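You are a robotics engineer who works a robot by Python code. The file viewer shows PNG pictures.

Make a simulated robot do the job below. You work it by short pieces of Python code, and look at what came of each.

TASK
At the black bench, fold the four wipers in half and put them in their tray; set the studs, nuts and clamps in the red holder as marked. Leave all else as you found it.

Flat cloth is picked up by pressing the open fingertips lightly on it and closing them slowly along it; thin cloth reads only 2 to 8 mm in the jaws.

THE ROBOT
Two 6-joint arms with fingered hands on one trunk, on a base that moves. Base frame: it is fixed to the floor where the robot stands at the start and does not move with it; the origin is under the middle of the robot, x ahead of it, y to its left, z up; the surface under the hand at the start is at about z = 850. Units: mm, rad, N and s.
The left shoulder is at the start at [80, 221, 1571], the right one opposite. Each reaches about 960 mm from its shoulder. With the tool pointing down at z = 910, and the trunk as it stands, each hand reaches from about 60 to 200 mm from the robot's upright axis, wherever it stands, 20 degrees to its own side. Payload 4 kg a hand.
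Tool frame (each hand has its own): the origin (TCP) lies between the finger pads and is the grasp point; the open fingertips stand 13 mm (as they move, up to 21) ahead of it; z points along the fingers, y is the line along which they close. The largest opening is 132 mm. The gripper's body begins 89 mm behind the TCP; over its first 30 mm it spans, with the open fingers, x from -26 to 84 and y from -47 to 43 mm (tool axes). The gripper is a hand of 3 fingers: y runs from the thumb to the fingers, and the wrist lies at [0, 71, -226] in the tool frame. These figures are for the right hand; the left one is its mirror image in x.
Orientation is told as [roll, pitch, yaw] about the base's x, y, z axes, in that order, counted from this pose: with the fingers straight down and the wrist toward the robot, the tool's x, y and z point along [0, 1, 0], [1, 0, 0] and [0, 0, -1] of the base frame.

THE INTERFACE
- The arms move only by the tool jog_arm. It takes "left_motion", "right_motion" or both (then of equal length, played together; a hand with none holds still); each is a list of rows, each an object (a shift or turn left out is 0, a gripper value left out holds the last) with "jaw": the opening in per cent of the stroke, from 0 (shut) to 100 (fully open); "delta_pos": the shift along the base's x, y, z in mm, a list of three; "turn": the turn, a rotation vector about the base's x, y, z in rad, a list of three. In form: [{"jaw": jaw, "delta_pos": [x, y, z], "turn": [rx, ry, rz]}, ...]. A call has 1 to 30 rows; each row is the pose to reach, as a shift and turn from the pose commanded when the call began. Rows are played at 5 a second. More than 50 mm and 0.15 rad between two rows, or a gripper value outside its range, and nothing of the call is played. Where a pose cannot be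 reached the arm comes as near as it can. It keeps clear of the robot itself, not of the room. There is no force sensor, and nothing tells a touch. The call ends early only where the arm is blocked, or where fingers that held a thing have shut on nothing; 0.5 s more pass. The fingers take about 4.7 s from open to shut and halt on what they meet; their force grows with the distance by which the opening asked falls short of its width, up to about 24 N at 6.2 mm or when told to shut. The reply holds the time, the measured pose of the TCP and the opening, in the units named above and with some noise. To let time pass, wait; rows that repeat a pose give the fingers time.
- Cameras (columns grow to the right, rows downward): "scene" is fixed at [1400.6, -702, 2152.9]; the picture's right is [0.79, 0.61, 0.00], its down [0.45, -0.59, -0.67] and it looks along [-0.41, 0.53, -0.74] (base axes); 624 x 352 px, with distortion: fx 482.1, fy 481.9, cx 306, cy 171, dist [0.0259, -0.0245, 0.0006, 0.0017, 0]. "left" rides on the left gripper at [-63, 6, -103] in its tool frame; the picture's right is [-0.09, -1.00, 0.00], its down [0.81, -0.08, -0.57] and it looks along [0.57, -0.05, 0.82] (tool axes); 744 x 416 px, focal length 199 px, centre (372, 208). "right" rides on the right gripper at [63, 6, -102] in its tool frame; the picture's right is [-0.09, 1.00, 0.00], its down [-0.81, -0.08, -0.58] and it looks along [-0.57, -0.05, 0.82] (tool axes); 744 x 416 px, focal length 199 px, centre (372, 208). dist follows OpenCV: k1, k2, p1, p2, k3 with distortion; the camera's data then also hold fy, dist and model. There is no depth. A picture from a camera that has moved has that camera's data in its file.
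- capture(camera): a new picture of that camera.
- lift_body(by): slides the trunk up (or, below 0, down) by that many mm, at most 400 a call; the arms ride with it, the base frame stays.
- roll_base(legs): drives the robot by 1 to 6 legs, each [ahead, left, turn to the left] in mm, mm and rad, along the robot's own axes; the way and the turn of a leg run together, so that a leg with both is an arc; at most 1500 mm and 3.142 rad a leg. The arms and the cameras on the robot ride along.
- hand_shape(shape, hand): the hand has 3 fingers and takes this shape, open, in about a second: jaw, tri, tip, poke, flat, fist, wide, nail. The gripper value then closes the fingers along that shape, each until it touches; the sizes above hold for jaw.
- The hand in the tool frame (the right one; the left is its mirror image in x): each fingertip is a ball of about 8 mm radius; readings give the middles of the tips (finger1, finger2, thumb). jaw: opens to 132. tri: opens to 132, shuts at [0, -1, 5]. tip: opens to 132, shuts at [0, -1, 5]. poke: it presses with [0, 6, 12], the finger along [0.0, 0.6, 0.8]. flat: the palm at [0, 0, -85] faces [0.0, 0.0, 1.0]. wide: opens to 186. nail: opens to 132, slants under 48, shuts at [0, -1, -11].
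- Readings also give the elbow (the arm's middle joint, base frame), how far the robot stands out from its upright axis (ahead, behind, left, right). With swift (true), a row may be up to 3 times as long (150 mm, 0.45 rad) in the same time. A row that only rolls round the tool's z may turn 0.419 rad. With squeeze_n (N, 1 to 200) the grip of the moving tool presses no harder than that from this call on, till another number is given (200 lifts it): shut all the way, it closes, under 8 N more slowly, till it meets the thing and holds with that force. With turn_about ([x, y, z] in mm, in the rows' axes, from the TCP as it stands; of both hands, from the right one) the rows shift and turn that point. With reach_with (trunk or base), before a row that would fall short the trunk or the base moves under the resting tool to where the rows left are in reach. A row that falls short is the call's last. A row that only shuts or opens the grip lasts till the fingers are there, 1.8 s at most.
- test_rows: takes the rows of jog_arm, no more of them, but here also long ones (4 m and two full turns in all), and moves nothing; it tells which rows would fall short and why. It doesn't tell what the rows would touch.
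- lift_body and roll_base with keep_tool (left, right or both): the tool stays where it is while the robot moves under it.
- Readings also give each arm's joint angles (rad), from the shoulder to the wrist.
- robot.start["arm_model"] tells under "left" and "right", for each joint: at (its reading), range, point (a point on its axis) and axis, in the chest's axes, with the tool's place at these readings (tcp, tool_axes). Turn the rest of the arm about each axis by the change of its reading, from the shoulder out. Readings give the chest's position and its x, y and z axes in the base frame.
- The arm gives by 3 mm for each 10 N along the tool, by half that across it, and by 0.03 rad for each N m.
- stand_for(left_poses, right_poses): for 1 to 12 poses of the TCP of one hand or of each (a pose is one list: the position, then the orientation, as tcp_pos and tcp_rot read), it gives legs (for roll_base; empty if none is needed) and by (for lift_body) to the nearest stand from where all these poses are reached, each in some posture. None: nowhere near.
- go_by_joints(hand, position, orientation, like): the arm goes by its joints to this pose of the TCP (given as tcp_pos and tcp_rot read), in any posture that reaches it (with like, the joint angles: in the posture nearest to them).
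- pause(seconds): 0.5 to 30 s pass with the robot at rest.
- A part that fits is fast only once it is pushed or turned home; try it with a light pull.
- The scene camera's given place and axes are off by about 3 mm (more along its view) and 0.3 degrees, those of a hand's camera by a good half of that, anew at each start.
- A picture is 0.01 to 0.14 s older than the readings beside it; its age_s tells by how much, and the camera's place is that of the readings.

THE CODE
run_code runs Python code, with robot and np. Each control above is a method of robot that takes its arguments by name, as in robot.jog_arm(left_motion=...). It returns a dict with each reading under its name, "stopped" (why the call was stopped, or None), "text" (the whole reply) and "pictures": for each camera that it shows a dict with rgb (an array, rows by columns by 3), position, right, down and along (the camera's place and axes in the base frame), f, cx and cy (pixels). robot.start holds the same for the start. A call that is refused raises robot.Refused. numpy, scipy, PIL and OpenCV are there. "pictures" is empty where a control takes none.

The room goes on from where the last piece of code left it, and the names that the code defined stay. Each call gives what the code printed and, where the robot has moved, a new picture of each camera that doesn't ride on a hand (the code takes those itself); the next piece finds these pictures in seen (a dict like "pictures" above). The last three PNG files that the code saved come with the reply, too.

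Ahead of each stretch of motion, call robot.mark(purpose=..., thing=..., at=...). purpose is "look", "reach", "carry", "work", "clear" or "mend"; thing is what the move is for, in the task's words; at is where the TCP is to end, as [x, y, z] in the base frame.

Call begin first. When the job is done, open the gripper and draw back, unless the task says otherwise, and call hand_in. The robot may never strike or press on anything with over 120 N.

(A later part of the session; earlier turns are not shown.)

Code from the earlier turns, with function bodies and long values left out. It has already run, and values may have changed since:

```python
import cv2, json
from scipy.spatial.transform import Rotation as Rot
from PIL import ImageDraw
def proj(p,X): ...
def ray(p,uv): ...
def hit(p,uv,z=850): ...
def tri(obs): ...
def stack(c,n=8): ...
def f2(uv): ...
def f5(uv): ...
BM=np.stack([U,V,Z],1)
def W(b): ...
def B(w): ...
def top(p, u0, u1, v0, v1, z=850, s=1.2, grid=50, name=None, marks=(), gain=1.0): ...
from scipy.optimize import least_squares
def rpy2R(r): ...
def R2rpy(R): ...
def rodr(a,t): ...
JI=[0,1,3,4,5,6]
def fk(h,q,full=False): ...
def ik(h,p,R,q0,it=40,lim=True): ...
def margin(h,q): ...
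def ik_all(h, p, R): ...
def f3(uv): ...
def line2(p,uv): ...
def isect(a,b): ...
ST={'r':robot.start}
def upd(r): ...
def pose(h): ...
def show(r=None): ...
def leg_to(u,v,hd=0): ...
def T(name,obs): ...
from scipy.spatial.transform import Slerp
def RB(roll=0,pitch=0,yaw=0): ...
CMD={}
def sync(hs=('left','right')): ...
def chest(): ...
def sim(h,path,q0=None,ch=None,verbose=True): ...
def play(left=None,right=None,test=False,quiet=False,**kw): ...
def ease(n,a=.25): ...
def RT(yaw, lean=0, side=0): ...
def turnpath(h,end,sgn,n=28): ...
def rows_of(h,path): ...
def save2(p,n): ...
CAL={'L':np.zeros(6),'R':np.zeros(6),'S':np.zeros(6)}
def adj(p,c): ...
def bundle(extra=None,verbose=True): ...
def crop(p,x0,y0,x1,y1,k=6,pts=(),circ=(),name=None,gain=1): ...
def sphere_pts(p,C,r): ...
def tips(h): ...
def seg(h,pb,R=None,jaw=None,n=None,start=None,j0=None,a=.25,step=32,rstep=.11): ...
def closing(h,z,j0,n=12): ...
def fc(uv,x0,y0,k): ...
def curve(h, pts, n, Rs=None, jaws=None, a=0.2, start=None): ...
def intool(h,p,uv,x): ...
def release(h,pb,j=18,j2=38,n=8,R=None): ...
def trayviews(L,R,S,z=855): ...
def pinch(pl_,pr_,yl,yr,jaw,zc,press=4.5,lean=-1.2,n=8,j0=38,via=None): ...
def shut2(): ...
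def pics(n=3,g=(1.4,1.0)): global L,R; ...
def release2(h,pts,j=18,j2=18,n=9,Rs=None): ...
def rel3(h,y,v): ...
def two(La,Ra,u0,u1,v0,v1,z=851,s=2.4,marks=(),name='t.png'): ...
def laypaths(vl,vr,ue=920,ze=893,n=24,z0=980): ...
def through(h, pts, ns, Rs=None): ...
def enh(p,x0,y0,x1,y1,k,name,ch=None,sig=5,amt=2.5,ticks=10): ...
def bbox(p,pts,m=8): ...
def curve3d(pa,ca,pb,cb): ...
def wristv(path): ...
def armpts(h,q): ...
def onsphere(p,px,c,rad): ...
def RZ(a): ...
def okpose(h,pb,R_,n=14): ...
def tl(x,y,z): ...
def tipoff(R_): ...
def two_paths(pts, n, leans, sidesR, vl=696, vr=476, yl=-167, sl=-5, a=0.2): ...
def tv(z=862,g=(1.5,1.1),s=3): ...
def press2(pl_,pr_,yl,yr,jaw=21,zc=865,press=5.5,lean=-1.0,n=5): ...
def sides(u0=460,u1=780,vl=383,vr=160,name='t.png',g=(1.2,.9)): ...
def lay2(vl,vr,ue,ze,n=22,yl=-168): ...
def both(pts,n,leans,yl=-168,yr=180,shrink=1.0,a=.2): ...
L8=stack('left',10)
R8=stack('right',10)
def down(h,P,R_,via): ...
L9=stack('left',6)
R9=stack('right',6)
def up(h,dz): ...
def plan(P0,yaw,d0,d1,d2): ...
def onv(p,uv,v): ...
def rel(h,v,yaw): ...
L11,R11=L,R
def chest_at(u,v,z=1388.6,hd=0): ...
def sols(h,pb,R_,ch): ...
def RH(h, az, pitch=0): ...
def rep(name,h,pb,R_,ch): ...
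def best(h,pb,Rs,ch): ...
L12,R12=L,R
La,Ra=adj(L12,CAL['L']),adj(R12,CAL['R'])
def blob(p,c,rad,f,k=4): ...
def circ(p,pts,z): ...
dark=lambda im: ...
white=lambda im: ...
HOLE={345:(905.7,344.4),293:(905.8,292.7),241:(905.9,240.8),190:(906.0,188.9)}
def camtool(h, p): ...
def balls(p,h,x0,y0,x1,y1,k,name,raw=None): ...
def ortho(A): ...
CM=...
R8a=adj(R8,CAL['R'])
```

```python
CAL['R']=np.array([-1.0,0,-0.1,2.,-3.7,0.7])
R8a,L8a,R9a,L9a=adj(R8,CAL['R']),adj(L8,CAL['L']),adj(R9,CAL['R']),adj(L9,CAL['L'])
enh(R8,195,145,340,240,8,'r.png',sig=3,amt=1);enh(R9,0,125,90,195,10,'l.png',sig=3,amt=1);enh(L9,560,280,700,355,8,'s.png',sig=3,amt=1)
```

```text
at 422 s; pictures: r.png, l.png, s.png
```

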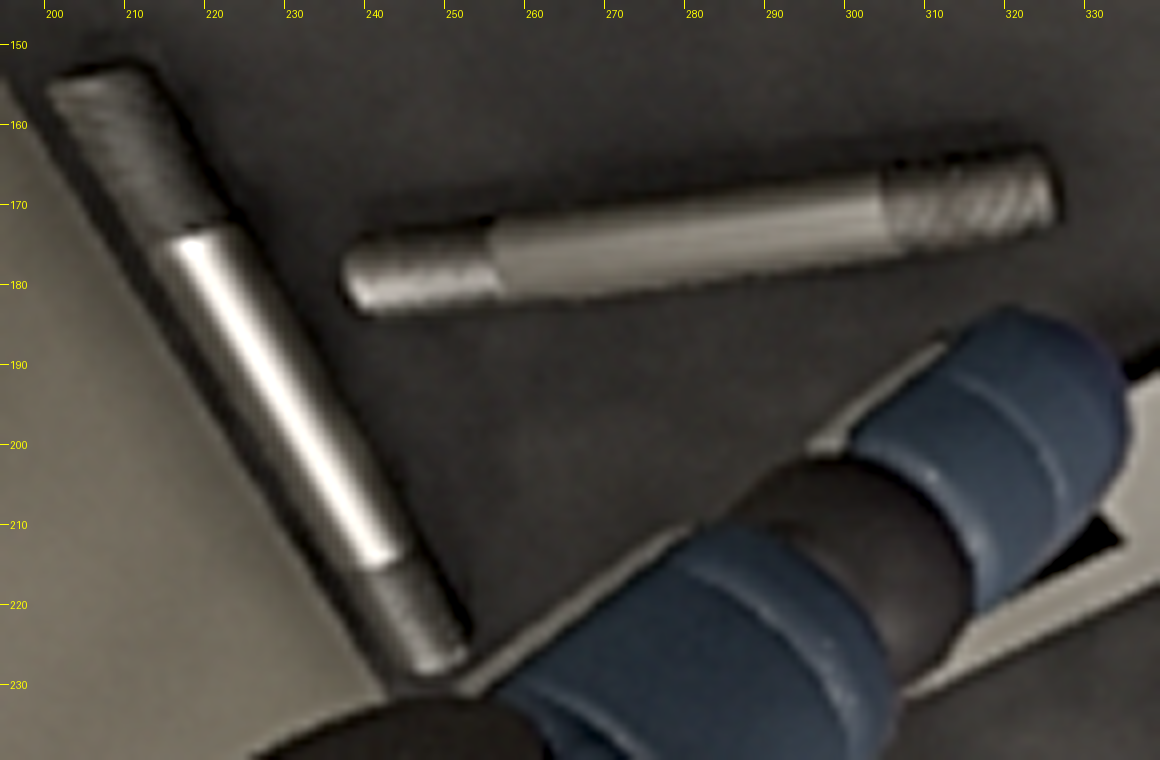

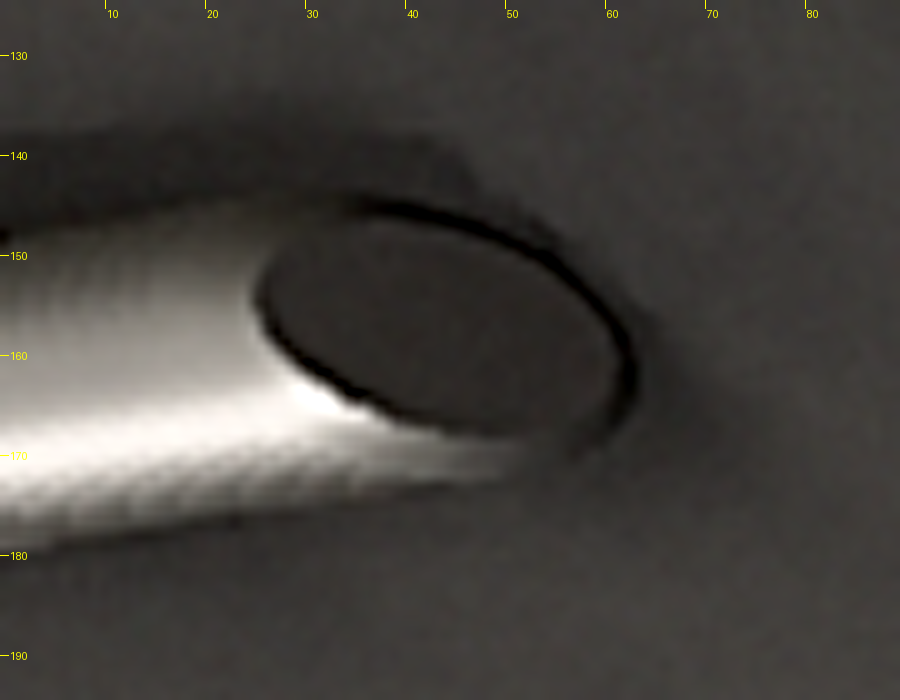

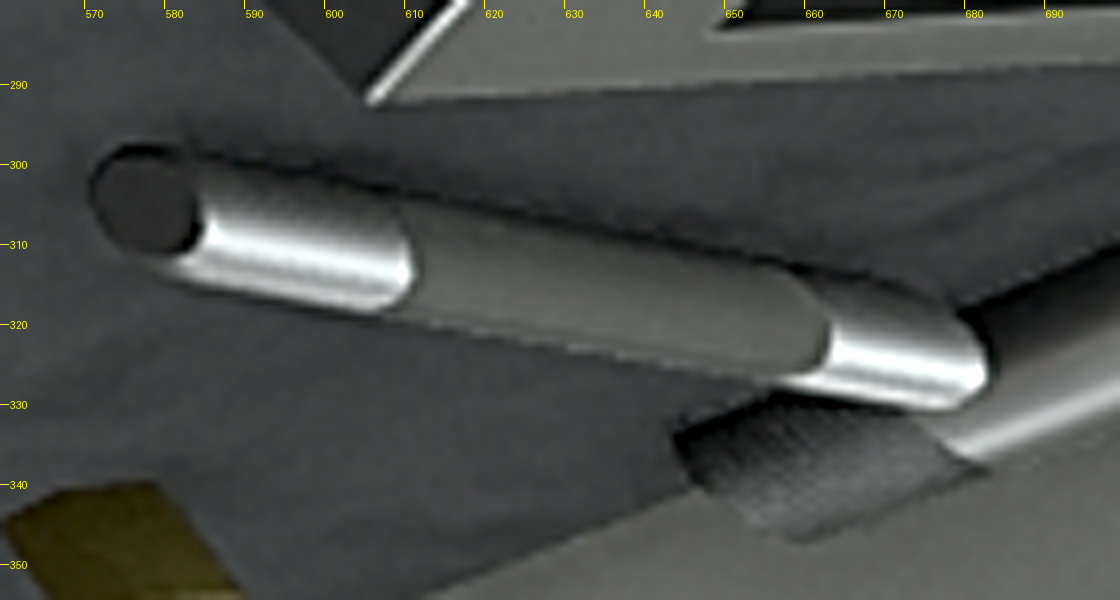

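```python
def cyl(p,e1,e2,z0=850.):
    ns=[]
    for e in(e1,e2):
        n=np.cross(ray(p,e[0]),ray(p,e[1])); n/=np.linalg.norm(n); ns.append(n)
    mid=ray(p,np.mean(list(e1)+list(e2),0)); ns=[n*np.sign(n@mid) for n in ns]
    half=np.arccos(np.clip(-ns[0]@ns[1],-1,1))/2
    nb=ns[0]-ns[1]; nb/=np.linalg.norm(nb); ax=np.cross(nb,[0,0,1.]); ax/=np.linalg.norm(ax); w=np.cross([0,0,1.],ax); o=p['position']
    X0=hit(p,np.mean(list(e1)+list(e2),0),z0+7); out=[]
    f=lambda x:[n@(X0+x[0]*w+np.array([0,0,x[1]-7])-o)-x[1] for n in ns]
    s=least_squares(f,[0,7]).x; X=X0+s[0]*w+[0,0,s[1]-7]; a=B(ax)
    print('dia %.2f'%(2*s[1]),'pt',B(X),'dir %.1f'%np.degrees(np.arctan(a[1]/a[0]))); return X,ax
cyl(R9a,[(0,147.6),(25,143.7)],[(0,179.6),(45,173)])
cyl(L9a,[(585,298.7),(655,312)],[(585,315.5),(650,326.5)])
cyl(R8a,[(256,171.3),(304,165.7)],[(257,182.3),(306,177)])
cyl(R8a,[(224,172),(246,212)],[(212.5,176.5),(236.5,215.5)])
def endface(p,pts,u):
    X=[]
    for q in pts:
        d=B(ray(p,q));o=B(p['position']);X.append((o+d*(u-o[0])/d[0])[1:])
    X=np.array(X);A=np.c_[2*X,np.ones(len(X))]; s=np.linalg.lstsq(A,(X**2).sum(1),rcond=None)[0]; print(s[:2],2*np.sqrt(s[2]+s[:2]@s[:2]))
endface(R9a,[(25.5,154),(35,145.5),(50,149),(62,162),(55,168.5),(40,166.5),(29,160.5)],790)
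endface(L9a,[(570.7,303),(576,298),(583,301),(584.5,307),(580,311.5),(573,309)],857)
for q in[(237,178.5),(326.5,168.5)]: print(B(hit(R8a,q,857.5)))
for q in[(206.5,154),(249,227.5)]: print(B(hit(R8a,q,857.5)))
print('wall',[B(hit(R8a,q,850)) for q in[(194.5,153),(242.5,231),(150,80)]])
```

```text
dia 16.03 pt [ 808.1 -479.2  858. ] dir 2.1
dia 15.85 pt [ 909.1 -287.6  857.9] dir 2.0
dia 15.32 pt [ 922.5 -287.   857.7] dir 1.4
dia 14.29 pt [1009.8 -262.5  857.1] dir 89.9
[-479.8  857.3] 12.174957688291158
[-290.6  855.7] 12.567067251516622
[ 986.5 -286.2  857.5]
[ 856.7 -289.2  857.5]
[1009.4 -324.1  857.5]
[1010.1 -197.3  857.5]
wall [array([1031.5, -324.9,  850. ]), array([1031.8, -184.9,  850. ]), array([1030.9, -408.1,  850. ])]
at 422 s; pictures: none, as the robot has not moved
```

```python
OBST={'plate':((789,10,850),(938,376,857)),'block':((880,159,850),(931,375,889.5)),'pegs':((827,182,850),(839,350,883.5)),'tabF':((897,55,850),(909,102,878.5)),'tabN':((822,55,850),(834,102,878.5)),
      'tray':((763,429,850),(962,757,905)),'wall':((1031.3,-900,0),(1200,900,2000)),'bench':((456,-500,790),(1031,754,850))}
def hand_sph(h,jaw=25):
    g=8+jaw*.66; s=1 if h=='right' else -1; e=.6*(g-8)
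    L_=[(12,g,5,8),(-12,g,5,8),(0,-g,4,8.7),(12,g+12,-14,10),(-12,g+12,-14,10),(0,-g-12,-14,10),(12,(g+46+e)/2,-28,10),(-12,(g+46+e)/2,-28,10),(0,-(g+56+e)/2,-28,10),
        (12,34+e,-43,11),(-12,34+e,-43,11),(0,-44-e,-43,12),(12,30,-85,15),(-12,30,-85,15),(0,-33,-85,15),(0,0,-140,48),(62,6,-108,24),(0,35,-182,45),(0,71,-226,55)]
    A=np.array(L_,float);A[:,0]*=s; return A
def world_sph(h,p,R_,q,jaw,held=None):
    A=hand_sph(h,jaw); P=p+A[:,:3]@R_.T; rr=A[:,3]
    c,Ax=chest(); ps=fk(h,q,True)[2]; el,wr=c+Ax@ps[2],c+Ax@ps[4]
    P=np.r_[P,[el+(wr-el)*s for s in(0,.25,.5,.75)]]; rr=np.r_[rr,60,52,50,50]
    if held is not None: P=np.r_[P,p+held[:,:3]@R_.T]; rr=np.r_[rr,held[:,3]]
    return P@BM,rr
def check(h,path,held=None,other=None,q0=None,jaw=None,skip=()):
    qs,e=sim(h,path,q0=q0); jaw=ST['r'][h+'_opening']/1.32 if jaw is None else jaw; res={}
    oh='left' if h=='right' else 'right'
    if other is None: other=[(*pose(oh),ST['r'][oh+'_opening']/1.32)]*len(path); qo=[np.array(ST['r'][oh+'_joint angles'])[JI]]*len(path)
    else: qo=sim(oh,other,verbose=False)[0]
    jo=ST['r'][oh+'_opening']/1.32
    for i,((p,R_,j),q) in enumerate(zip(path,qs)):
        jaw=jaw if j is None else (j if j>0 else jaw); P,rr=world_sph(h,p,R_,q,jaw,held)
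        for k,(lo,hi) in OBST.items():
            if k in skip: continue
            d=np.linalg.norm(np.maximum(np.maximum(np.array(lo)-P,P-np.array(hi)),0),axis=1)-rr; m=d.argmin()
            if d[m]<res.get(k,(1e9,))[0]: res[k]=(round(d[m]),i,int(m))
        jo=other[i][2] or jo; P2,r2=world_sph(oh,other[i][0],other[i][1],qo[i],jo); D=np.linalg.norm(P[:,None]-P2[None],axis=2)-rr[:,None]-r2[None]
        if D.min()<res.get('other',(1e9,))[0]: res['other']=(round(D.min()),i,int(D.min(1).argmin()))
    pp=[CMD[h][:2]]+[x[:2] for x in path]
    st=max(np.linalg.norm(b[0]-a[0]) for a,b in zip(pp[:-1],pp[1:])); rs=max(np.linalg.norm(Rot.from_matrix(b[1]@a[1].T).as_rotvec()) for a,b in zip(pp[:-1],pp[1:]))
    print('   rows %d step %.0f rot %.3f'%(len(path),st,rs),{k:v for k,v in res.items() if v[0]<70}); return qs
pr=curve('right',[[880,-80,1000],[903,-245,960],[912.7,-288,902]],15,Rs=[RT(143,2),RT(103,1),RT(91.4,0)],jaws=[25]*4)
pl=curve('left',[[845,380,1000],[810,455,948]],15,Rs=[RT(-163,2),RT(-160,0)],jaws=[45,62,75])
check('right',pr,other=pl);check('left',pl,other=pr);
print(ST['r']['chest position'],B(ST['r']['chest position']))
```

```text
right err 0.0000 maxstep 0.10 margins [1.43, 1.56, 0.79, 2.17, 0.3, 0.25] end [0.12, 0.56, 1.23, -0.69, -1.65, -1.82] min|j6| 1.48
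   rows 15 step 33 rot 0.133 {'wall': (65, 14, 18), 'bench': (39, 14, 0)}
left err 0.1288 maxstep 0.03 margins [1.54, 1.35, 0.6, 2.66, 0.49, 0.0] end [0.33, 0.2, 1.91, -0.01, -1.42, -3.0] min|j6| 1.42
   rows 15 step 17 rot 0.010 {'tray': (30, 14, 2)}
[202.5, 189.7, 1388.6] [ 267.6   73.4 1388.6]
at 422 s; pictures: none, as the robot has not moved
```

```python
for h,p in(('left',L12),('right',R12)):
    t,Rt=camtool(h,p); print(h,B(t),B(CMD[h][0])); CMD[h]=(t,Rt)
pr=curve('right',[[880,-80,1000],[903,-245,960],[912.7,-288,902]],15,Rs=[RT(143,2),RT(103,1),RT(91.4,0)],jaws=[25]*4)
pl=curve('left',[[848,380,1000],[815,455,950]],15,Rs=[RT(-151,2),RT(-140,0)],jaws=[45,62,75])
check('right',pr,other=pl);check('left',pl,other=pr);
robot.mark(purpose='reach',thing='long stud',at=W([912.7,-288,864]).tolist())
r=play(pl,pr)
L=stack('left',8);R=stack('right',10);L13,R13=L,R
crop(L,0,0,744,416,k=2,name='l.png',gain=1.4);crop(R,0,0,744,416,k=2,name='r.png')
```

```text
left [ 882.7  279.2 1010.7] [ 882.5  279.3 1010.6]
right [ 874.5   72.2 1004.7] [ 875.    72.3 1004.8]
right err 0.0000 maxstep 0.10 margins [1.43, 1.56, 0.79, 2.17, 0.3, 0.25] end [0.12, 0.56, 1.23, -0.69, -1.65, -1.82] min|j6| 1.48
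   rows 15 step 33 rot 0.133 {'wall': (65, 14, 18), 'bench': (39, 14, 0)}
left err 0.0000 maxstep 0.03 margins [1.6, 1.38, 0.63, 2.59, 0.46, 0.13] end [0.27, 0.23, 1.88, -0.27, -1.46, -2.78] min|j6| 1.46
   rows 15 step 16 rot 0.037 {'tray': (32, 14, 0)}
t 425.7 stopped None
  left [814.4 456.  949.9] rpy [  -0.1    0.  -140. ] open 101.3 q [0.27, 0.22, 1.9, -0.27, -1.47, -2.78]
  right [ 912.6 -287.6  901.9] rpy [-0.1 -0.1 91.7] open 33.7 q [0.12, 0.55, 1.26, -0.69, -1.65, -1.83]
  base [261.9  71.4] hd 0.22 chest [ 267.3   74.  1388.6]
at 426 s; pictures: scene, l.png, r.png
```

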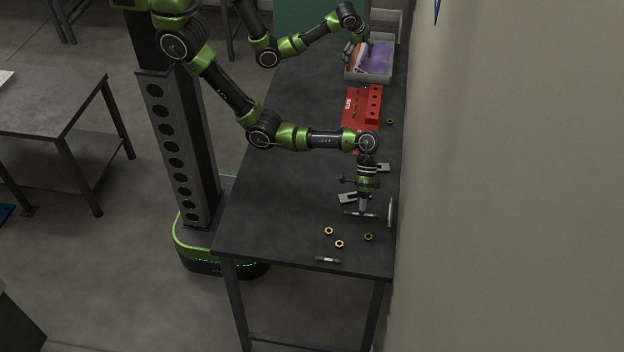

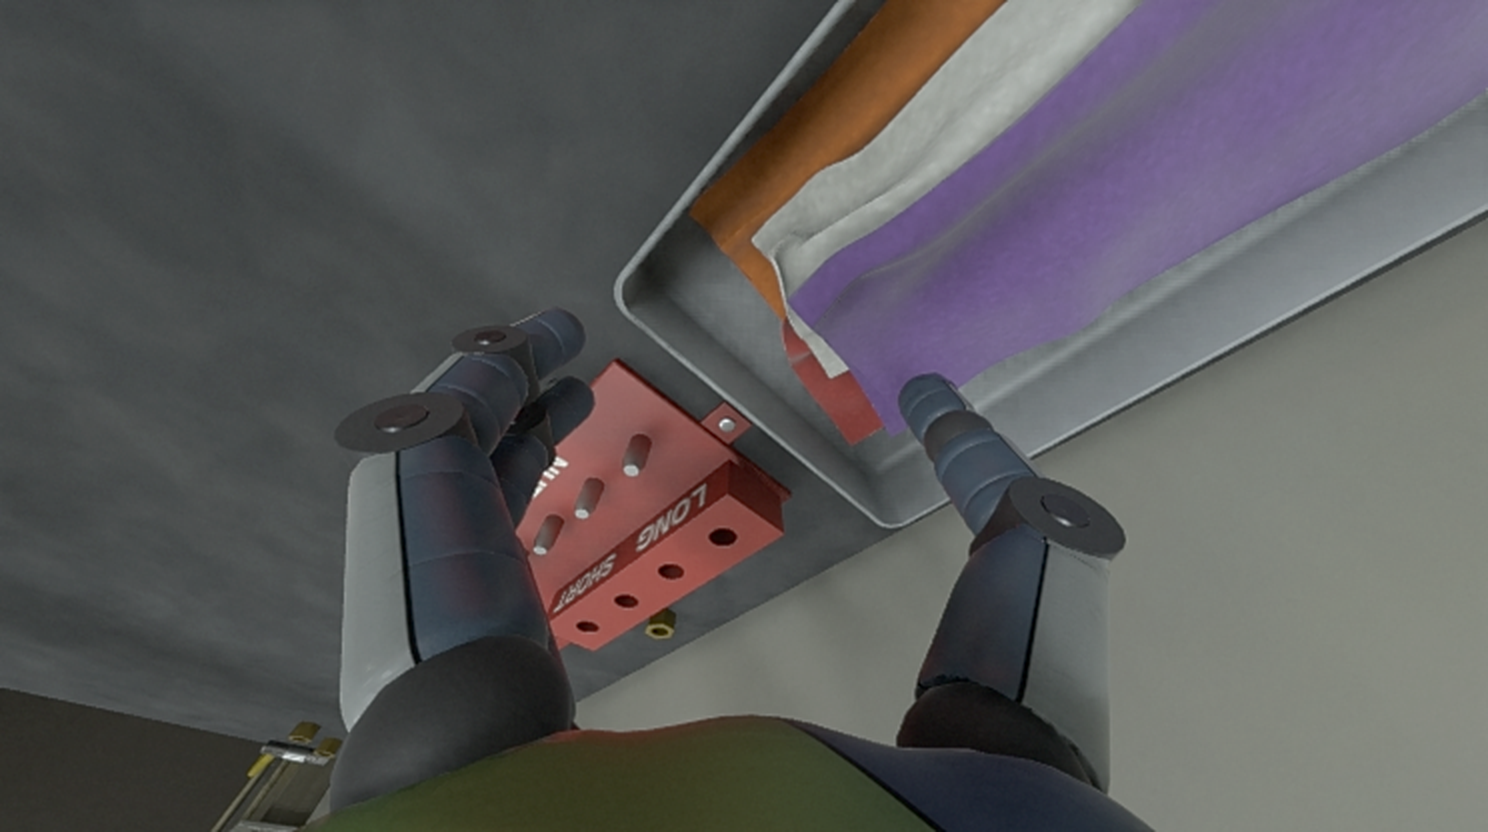

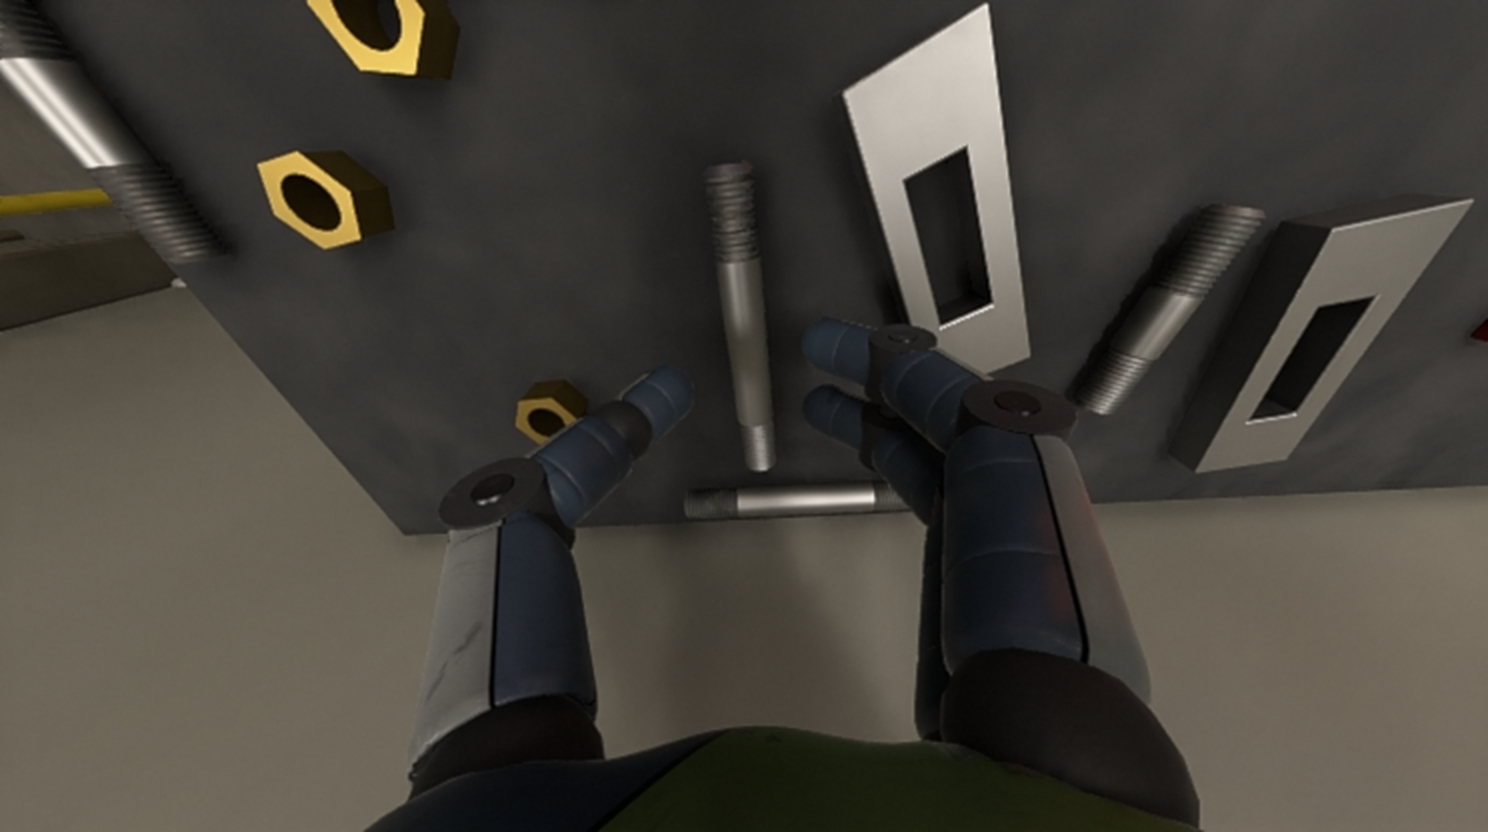

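```python
R13a,L13a=adj(R13,CAL['R']),adj(L13,CAL['L'])
top(R13a,820,1040,-340,-40,z=858,s=4,grid=10,name='t.png',gain=1.3)
enh(R13,335,70,405,265,6,'r.png',sig=3,amt=1)
```

```text
at 426 s; pictures: t.png, r.png
```

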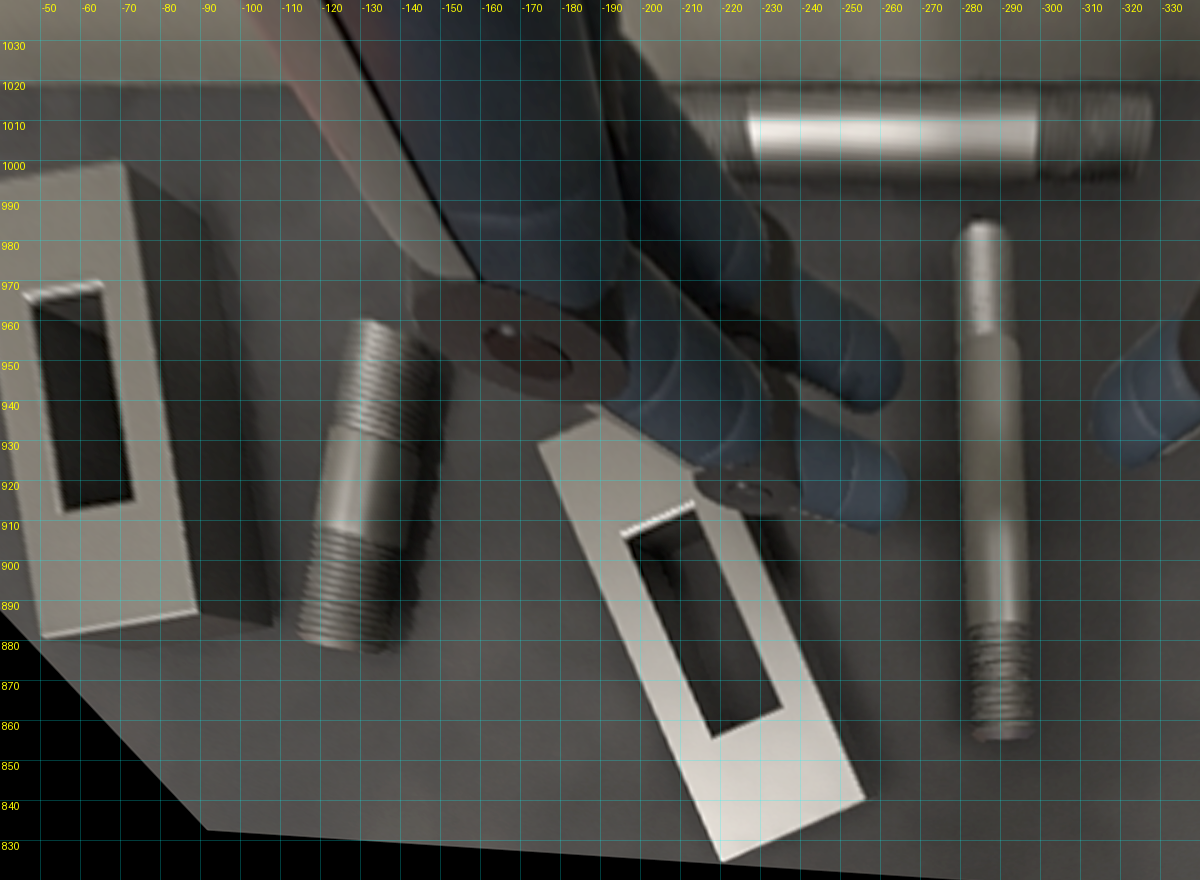

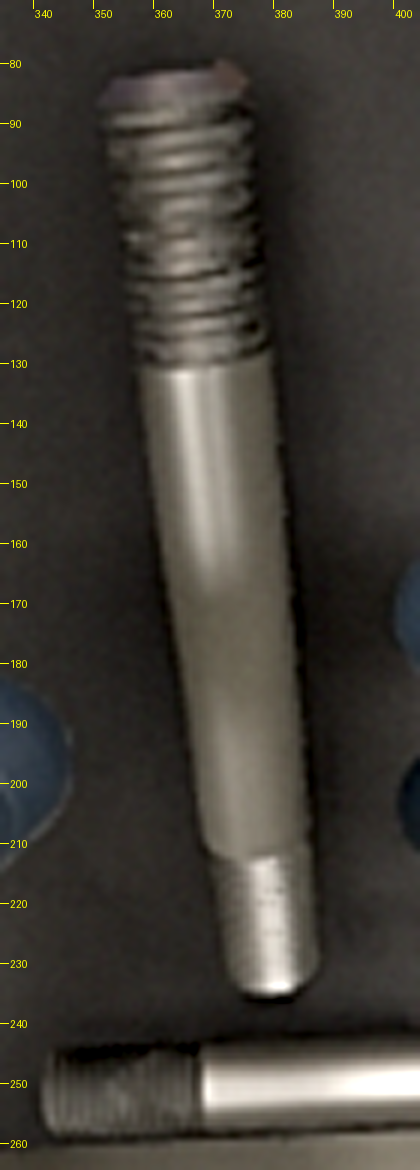

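```python
Rg=RT(92)
pr=through('right',[[909.5,-288.8,880],[909,-288.8,863.6]],[2,3],Rs=[Rg]*2); pr=[(p,R_,j) for (p,R_,_),j in zip(pr,[23,21,20,20,20])]
pr+=[(pr[-1][0],Rg,0)]
r=play(None,pr,squeeze_n=20); print(r['right_fingertips'])
R=stack('right',8); Ra=adj(R,CAL['R']); R14=R; G14=pose('right')
enh(R,300,40,450,300,4,'r.png',sig=3,amt=1)
```

```text
t 428.3 stopped None
  left [814.6 456.1 950.1] rpy [  -0.1    0.  -140. ] open 101.3 q [0.27, 0.22, 1.9, -0.27, -1.47, -2.78]
  right [ 909.7 -288.2  864.1] rpy [ 0.  -0.2 92.1] open 11.2 q [0.13, 0.52, 1.18, -0.68, -1.57, -1.78]
  base [261.9  71.4] hd 0.22 chest [ 267.3   74.1 1388.6]
[[12.5, 13.4, 5.4], [-11.8, 13.5, 4.9], [0.3, -14.1, 3.3]]
at 428 s; pictures: scene, r.png
```

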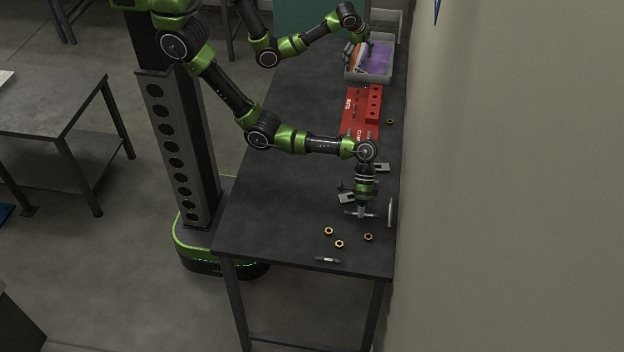

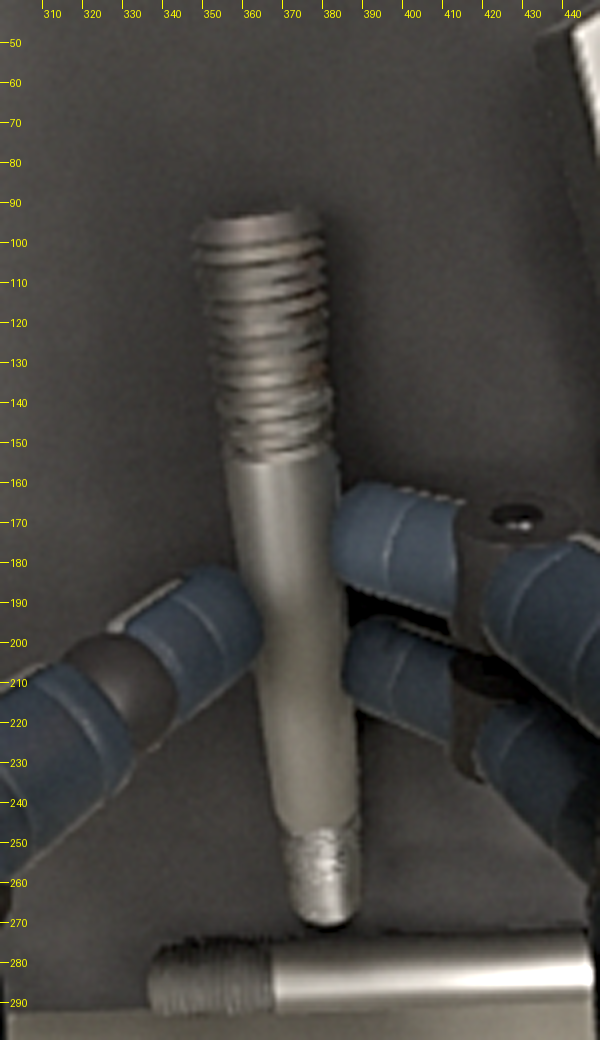

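```python
def qnow(h): return np.array(ST['r'][h+'_joint angles'])[JI]
def swing(h,pts,R1,like,n,f0=.08,f1=.93,jaws=None,a=.2,Rstart=None,q0=None,ra=.12):
    c,A=chest(); p0,R0_=CMD[h]
    qa,_=ik(h,A.T@(p0-c),A.T@R0_,qnow(h) if q0 is None else q0)
    S_=ik_all(h,A.T@(W(pts[-1])-c),A.T@R1); qb=min(S_,key=lambda q:np.abs(q[3:]-like).sum())
    ss=np.linspace(0,1,200); Rs=[A@fk(h,qa+(qb-qa)*s)[1] for s in ss]; Rs[0]=R0_;Rs[-1]=R1
    ang=np.r_[0,np.cumsum([np.linalg.norm(Rot.from_matrix(b@a_.T).as_rotvec()) for a_,b in zip(Rs[:-1],Rs[1:])])]
    sl=Slerp(ang/ang[-1],Rot.from_matrix(np.array(Rs))); e=np.r_[0,ease(200,ra)]
    P=curve(h,pts,n,jaws=jaws,a=a); print('turn %.2f rad'%ang[-1],np.round(qb,2))
    return [(p,sl(float(np.interp(np.clip(((i+1)/n-f0)/(f1-f0),0,1),np.linspace(0,1,201),e))).as_matrix(),j) for i,(p,_,j) in enumerate(P)]
def stud_sph(x0,x1,y=0,z=6): return np.array([[x,y,z,8] for x in np.linspace(x0+8,x1-8,9)])
def over(hole,R_,s,gap): return B(W([*HOLE[hole],889.4+gap])-R_@np.array(s))
S1=[-71.5,-.3,6.1]; R1=RH('right',30); Pe=over(345,R1,S1,9); print(Pe)
pr=swing('right',[[907,-287,890],[870,-250,940],[830,-100,985],[835,120,1010],[880,295,1005],Pe],R1,[1.5,-.6,0],30,f0=.07,f1=.97)
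qs=check('right',pr,held=stud_sph(-71.5,54.4),jaw=11); print(np.round(qs[::3],2))
```

```text
[900.6 341.1 969.9]
turn 3.35 rad [-0.7  0.4  1.1  1.8 -0.6 -0.3]
right err 0.0001 maxstep 0.16 margins [1.2, 1.15, 0.63, 1.07, 0.21, 1.11] end [-0.67, 0.38, 1.05, 1.79, -0.57, -0.26] min|j6| 0.57
   rows 30 step 30 rot 0.136 {'plate': (41, 29, 23), 'block': (9, 29, 23), 'pegs': (51, 29, 15), 'wall': (51, 0, 23), 'bench': (7, 0, 23), 'other': (59, 29, 11)}
[[ 0.1  0.5  1.2 -0.7 -1.6 -1.8]
 [ 0.1  0.5  1.4 -0.6 -1.7 -1.9]
 [ 0.2  0.3  1.8 -0.2 -1.8 -1.8]
 [ 0.2  0.2  1.9  0.2 -1.8 -1.6]
 [ 0.2  0.1  1.9  0.5 -1.7 -1.3]
 [ 0.1  0.   1.9  0.8 -1.5 -1. ]
 [-0.1  0.   1.8  1.  -1.2 -0.7]
 [-0.4  0.1  1.6  1.2 -1.  -0.4]
 [-0.6  0.2  1.4  1.4 -0.7 -0.2]
 [-0.7  0.3  1.2  1.7 -0.6 -0.2]]
at 428 s; pictures: none, as the robot has not moved
```

```python
robot.mark(purpose='carry',thing='long stud',at=W(Pe-[0,0,46]).tolist())
r=play(None,pr); print(r['right_fingertips'])
L=stack('left',10);R=stack('right',10); La,Ra=adj(L,CAL['L']),adj(R,CAL['R'])
crop(R,0,0,744,416,k=2,name='r.png');enh(L,310,220,430,370,7,'l.png',sig=3,amt=1)
```

```text
t 434.9 stopped None
  left [814.4 456.8 949.8] rpy [   0.    0. -140.] open 101.3 q [0.27, 0.22, 1.9, -0.27, -1.47, -2.78]
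  right [900.8 342.9 969.7] rpy [ 89.9  -0.2 -59.8] open 11.2 q [-0.67, 0.37, 1.08, 1.77, -0.57, -0.24]
  base [261.9  71.4] hd 0.22 chest [ 266.8   75.5 1388.6]
[[12.5, 13.4, 5.4], [-11.8, 13.5, 4.9], [-0.3, -13.7, 2.5]]
at 435 s; pictures: scene, r.png, l.png
```

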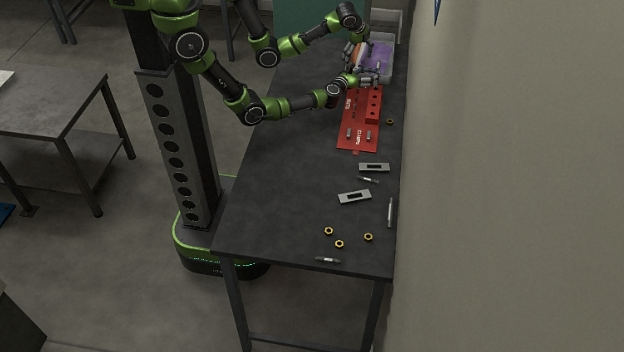

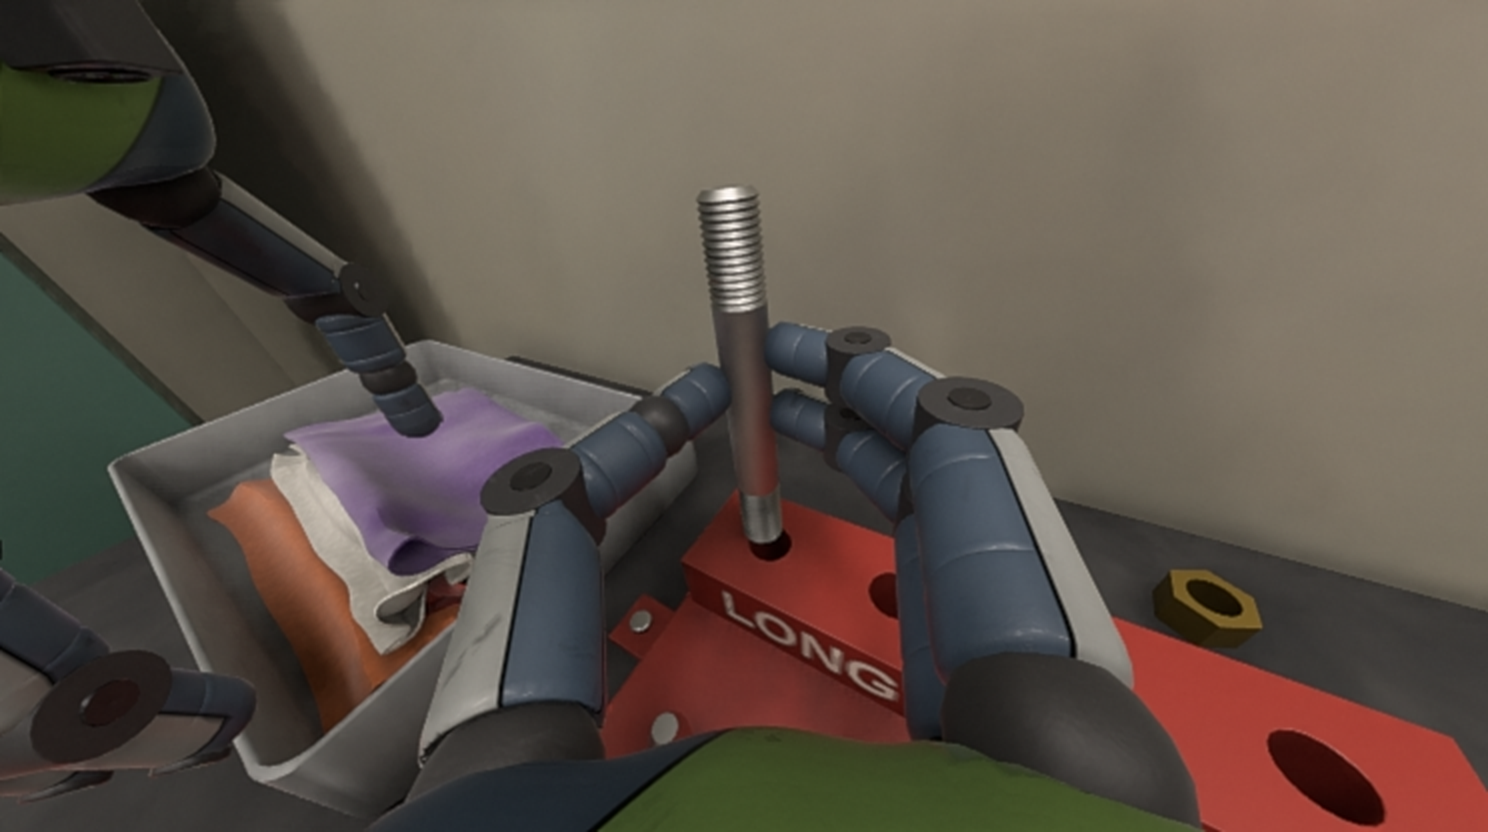

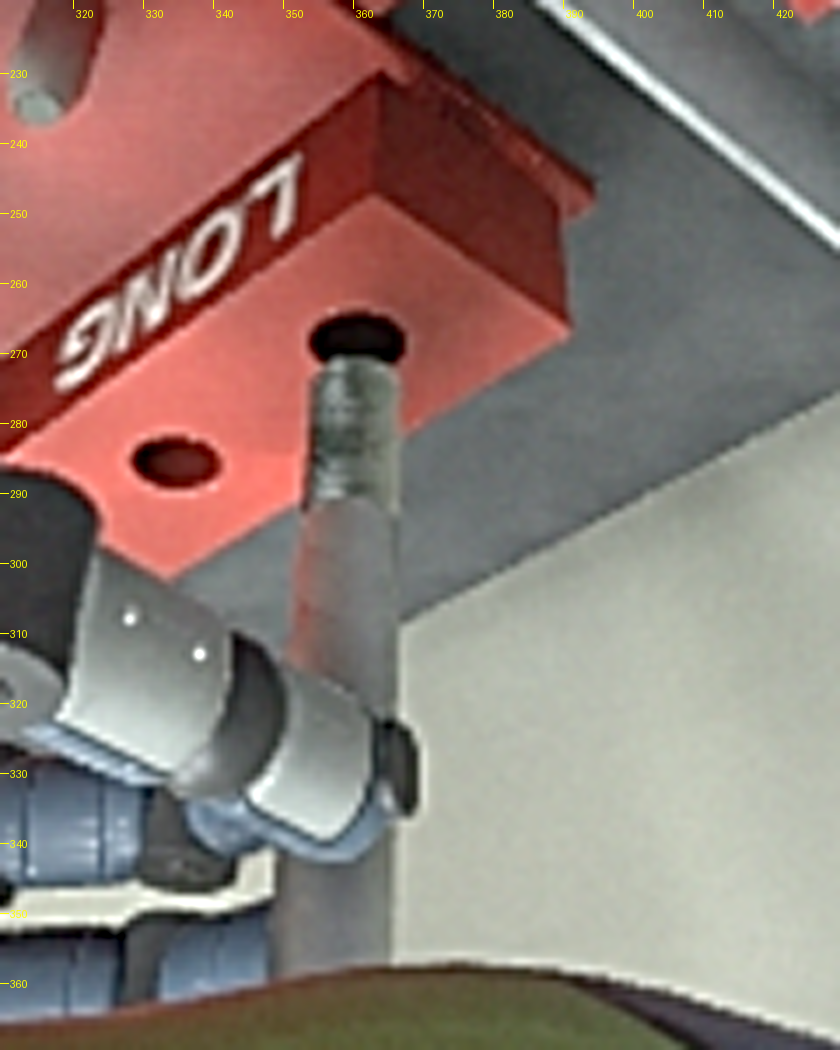

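```python
from scipy.ndimage import map_coordinates
def samp(p,q): 
    im=p['rgb'].astype(np.float32); return np.stack([map_coordinates(im[...,c],[q[...,1],q[...,0]],order=3,mode='nearest') for c in range(3)],-1)
def sil(p,X,ax,rad):
    e=X-p['position']; e=e-(e@ax)*ax; D=np.linalg.norm(e); e/=D; w=np.cross(ax,e); s=rad/D; c=np.sqrt(1-s*s)
    return [X+rad*(sg*c*w-s*e) for sg in(1,-1)]
def edges(p,X0,ax,ss,rad=8,win=2.5):
    out=[[],[]]
    for s in ss:
        a,b=[proj(p,x) for x in sil(p,X0+ax*s,ax,rad)]; t=proj(p,X0+ax*(s+1))-proj(p,X0+ax*s); n=np.array([-t[1],t[0]]);n/=np.linalg.norm(n); t/=np.linalg.norm(t)
        for k,q in enumerate((a,b)):
            o=np.arange(-win,win+.01,.1); v=np.mean([samp(p,q+o[:,None]*n+t*d) for d in(-1,0,1)],0); g=np.linalg.norm(np.gradient(v,axis=0),axis=1)
            i=g.argmax()
            if 0<i<len(o)-1 and g[i]>.6: out[k].append(q+o[i]*n)
    return [np.array(x) for x in out]
def plane(p,E):
    Rr=np.array([ray(p,q) for q in E]); w=np.ones(len(Rr))
    for it in range(8):
        n=np.linalg.svd(Rr*w[:,None])[2][-1]; e=Rr@n*p['f']; w=1/np.sqrt(1+(e/.25)**2)
    return n,np.median(np.abs(e))
def axplane(p,X0,ax,ss,**k):
    E=edges(p,X0,ax,ss,**k); (n1,e1),(n2,e2)=plane(p,E[0]),plane(p,E[1]); n2*=np.sign(n1@n2); n=n1+n2; n/=np.linalg.norm(n)
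    Xm=X0+ax*np.mean(ss)-p['position']; print('   edges',len(E[0]),len(E[1]),'res %.2f %.2f'%(e1,e2),'width %.1f'%abs((n1-n2)@Xm)); return n,E
def rim(p,c,rad,ths,win=2.5):
    pts=[]
    for th in ths:
        d=W([np.cos(th),np.sin(th),0]); q=proj(p,c+d*rad); t=proj(p,c+d*rad+np.cross([0,0,1.],d))-q; n=np.array([-t[1],t[0]]); n/=np.linalg.norm(n)
        if n@(proj(p,c+d*(rad+1))-q)<0: n=-n
        o=np.arange(-win,win+.01,.1); v=samp(p,q+o[:,None]*n); g=np.gradient(v[:,0]-v[:,1]); i=g.argmax()
        if 0<i<len(o)-1 and g[i]>1.2: pts.append(q+o[i]*n)
    pts=np.array(pts); X=np.array([hit(p,q,c[2]) for q in pts])
    s=least_squares(lambda x:np.r_[np.linalg.norm(X[:,:2]-x[:2],axis=1)-x[2],(x[2]-rad)*1.],[*c[:2],rad],loss='soft_l1',f_scale=.25).x
    return np.r_[s[:2],c[2]],s[2],pts
def dots(p,sets,k,name,m=12):
    A=np.concatenate(sets); x0,y0=np.floor(A.min(0)-m).astype(int); x1,y1=np.ceil(A.max(0)+m).astype(int); y1=min(y1,416);x0=max(x0,0);y0=max(y0,0)
    I=enh(p,x0,y0,x1,y1,k,None,sig=3,amt=.5); d=ImageDraw.Draw(I)
    for q in A: x,y=(q[0]-x0+.5)*k,(q[1]-y0+.5)*k; d.ellipse([x-1,y-1,x+1,y+1],fill=(0,255,0))
    I.save(name)
def align(hole,s,top_,ssR,ssL,n=10):
    global L,R,La,Ra
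    L=stack('left',n);R=stack('right',n); La,Ra=adj(L,CAL['L']),adj(R,CAL['R']); t,Rt=camtool('right',R)
    X0=t+Rt@np.array(s); ax=Rt[:,0]; H=W([*HOLE[hole],889.4]); N=[];D=[];Dm=[]
    for p,ss,nm in((La,ssL,'l.png'),(Ra,ssR,'r.png')):
        n_,E=axplane(p,X0,ax,ss); e=B(p['position']-H); a0=np.arctan2(e[1],e[0])
        c,rad,pts=rim(p,H,8.9,a0+np.radians(np.r_[-120:121:6])); print('   hole',B(c),'dia %.1f'%(2*rad),len(pts))
        N.append(n_);D.append(n_@(c-p['position']));Dm.append(n_@p['position']); dots(p,E+[pts],6 if nm=='r.png' else 9,nm)
    a=np.cross(*N);a/=a[2]; N=np.array(N); sh=np.linalg.solve(N[:,:2],D)
    Xb=np.r_[np.linalg.solve(N[:,:2],np.array(Dm)-N[:,2]*X0[2]),X0[2]]
    print('tilt deg (u,v)',np.degrees(B(a)[:2]).round(2),'shift needed (u,v)',B(np.r_[sh,0])[:2].round(2),'end in tool',(Rt.T@(Xb-t)).round(1),'axis in tool',(Rt.T@a).round(3))
    return np.r_[sh,0],a/np.linalg.norm(a)
sh,a=align(345,S1,54.4,np.r_[4:52:2,88:120:2],np.r_[4:50:2,84:100:2])
```

```text
edges 21 25 res 0.07 0.16 width 15.7
   hole [906.1 345.2 889.4] dia 16.0 29
   edges 31 40 res 0.17 0.23 width 15.6
   hole [907.1 344.8 889.4] dia 17.8 27
tilt deg (u,v) [0.4 0.4] shift needed (u,v) [ 1.5 -1.6] end in tool [-71.5  -0.6   6.5] axis in tool [ 1. -0.  0.]
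at 435 s; pictures: l.png, r.png
```

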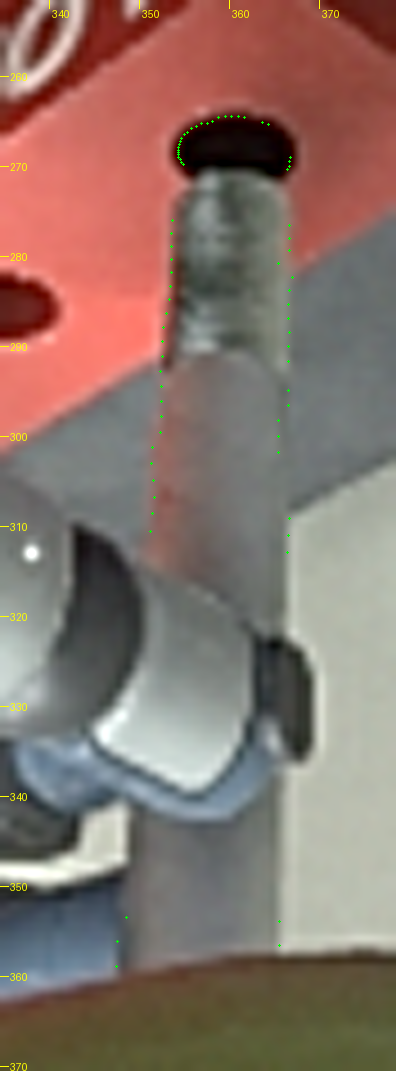

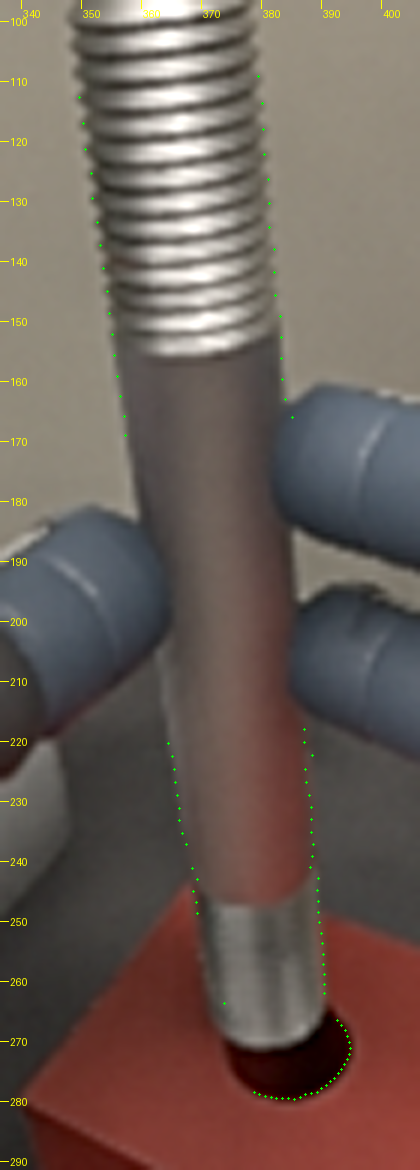

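```python
def rim(p,c,rad,ths,win=2.5,its=3):
    for it in range(its):
        pts=[]
        for th in ths:
            d=W([np.cos(th),np.sin(th),0]); q=proj(p,c+d*rad); t=proj(p,c+d*rad+np.cross([0,0,1.],d))-q; n=np.array([-t[1],t[0]]); n/=np.linalg.norm(n)
            if n@(proj(p,c+d*(rad+1))-q)<0: n=-n
            o=np.arange(-win,win+.01,.1); v=samp(p,q+o[:,None]*n); y=v@[.3,.59,.11]; g=np.gradient(y); i=g.argmax()
            if 0<i<len(o)-1 and g[i]>.8 and v[-1,0]>1.35*v[-1,1]: pts.append(q+o[i]*n)
        pts=np.array(pts); X=np.array([hit(p,q,c[2]) for q in pts])
        s=least_squares(lambda x:np.r_[np.linalg.norm(X[:,:2]-x[:2],axis=1)-x[2],(x[2]-8.9)*1.],[*c[:2],rad],loss='soft_l1',f_scale=.25).x
        c=np.r_[s[:2],c[2]]
    return c,s[2],pts
sh,a=align(345,S1,54.4,np.r_[4:52:2,88:120:2],np.r_[4:50:2,84:100:2],n=14)
```

```text
edges 22 24 res 0.16 0.16 width 15.7
   hole [906.1 345.2 889.4] dia 17.8 41
   edges 32 40 res 0.20 0.18 width 15.6
   hole [907.1 344.5 889.4] dia 18.1 38
tilt deg (u,v) [0.3 0.4] shift needed (u,v) [ 1.6 -1.8] end in tool [-71.5  -0.6   6.5] axis in tool [ 1. -0.  0.]
at 435 s; pictures: l.png, r.png
```

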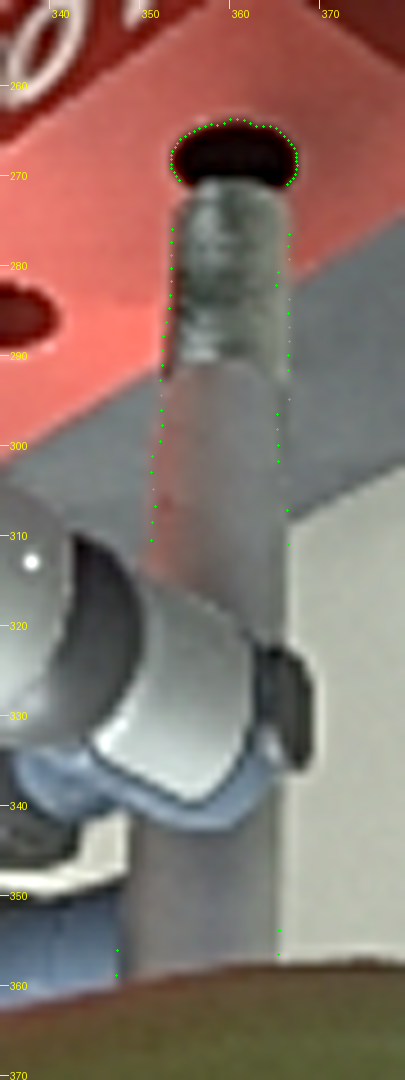

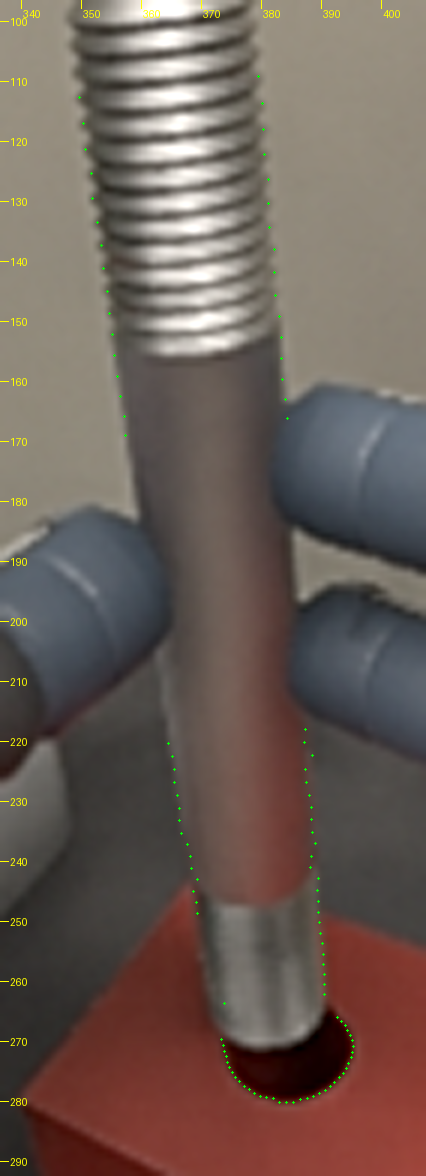

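```python
p0,R0_=CMD['right']
pr=[(p0+sh*s-[0,0,d],R0_,None) for s,d in((.8,1.5),(1,4),(1,7.5),(1,12),(1,18))]
r=play(None,pr); print(r['right_fingertips'])
L=stack('left',6);R=stack('right',6)
enh(R,320,70,440,300,5,'r.png',sig=3,amt=1);enh(L,310,220,430,370,7,'l.png',sig=3,amt=1)
```

```text
t 436.7 stopped None
  left [814.5 456.9 949.7] rpy [   0.    0. -140.] open 101.3 q [0.27, 0.22, 1.9, -0.27, -1.47, -2.78]
  right [901.8 340.6 952. ] rpy [ 89.9  -0.2 -59.8] open 11.2 q [-0.67, 0.38, 1.0, 1.86, -0.59, -0.34]
  base [261.9  71.4] hd 0.22 chest [ 266.8   75.6 1388.6]
[[12.5, 13.4, 5.4], [-11.8, 13.5, 4.9], [-0.3, -13.7, 2.5]]
at 437 s; pictures: scene, r.png, l.png
```

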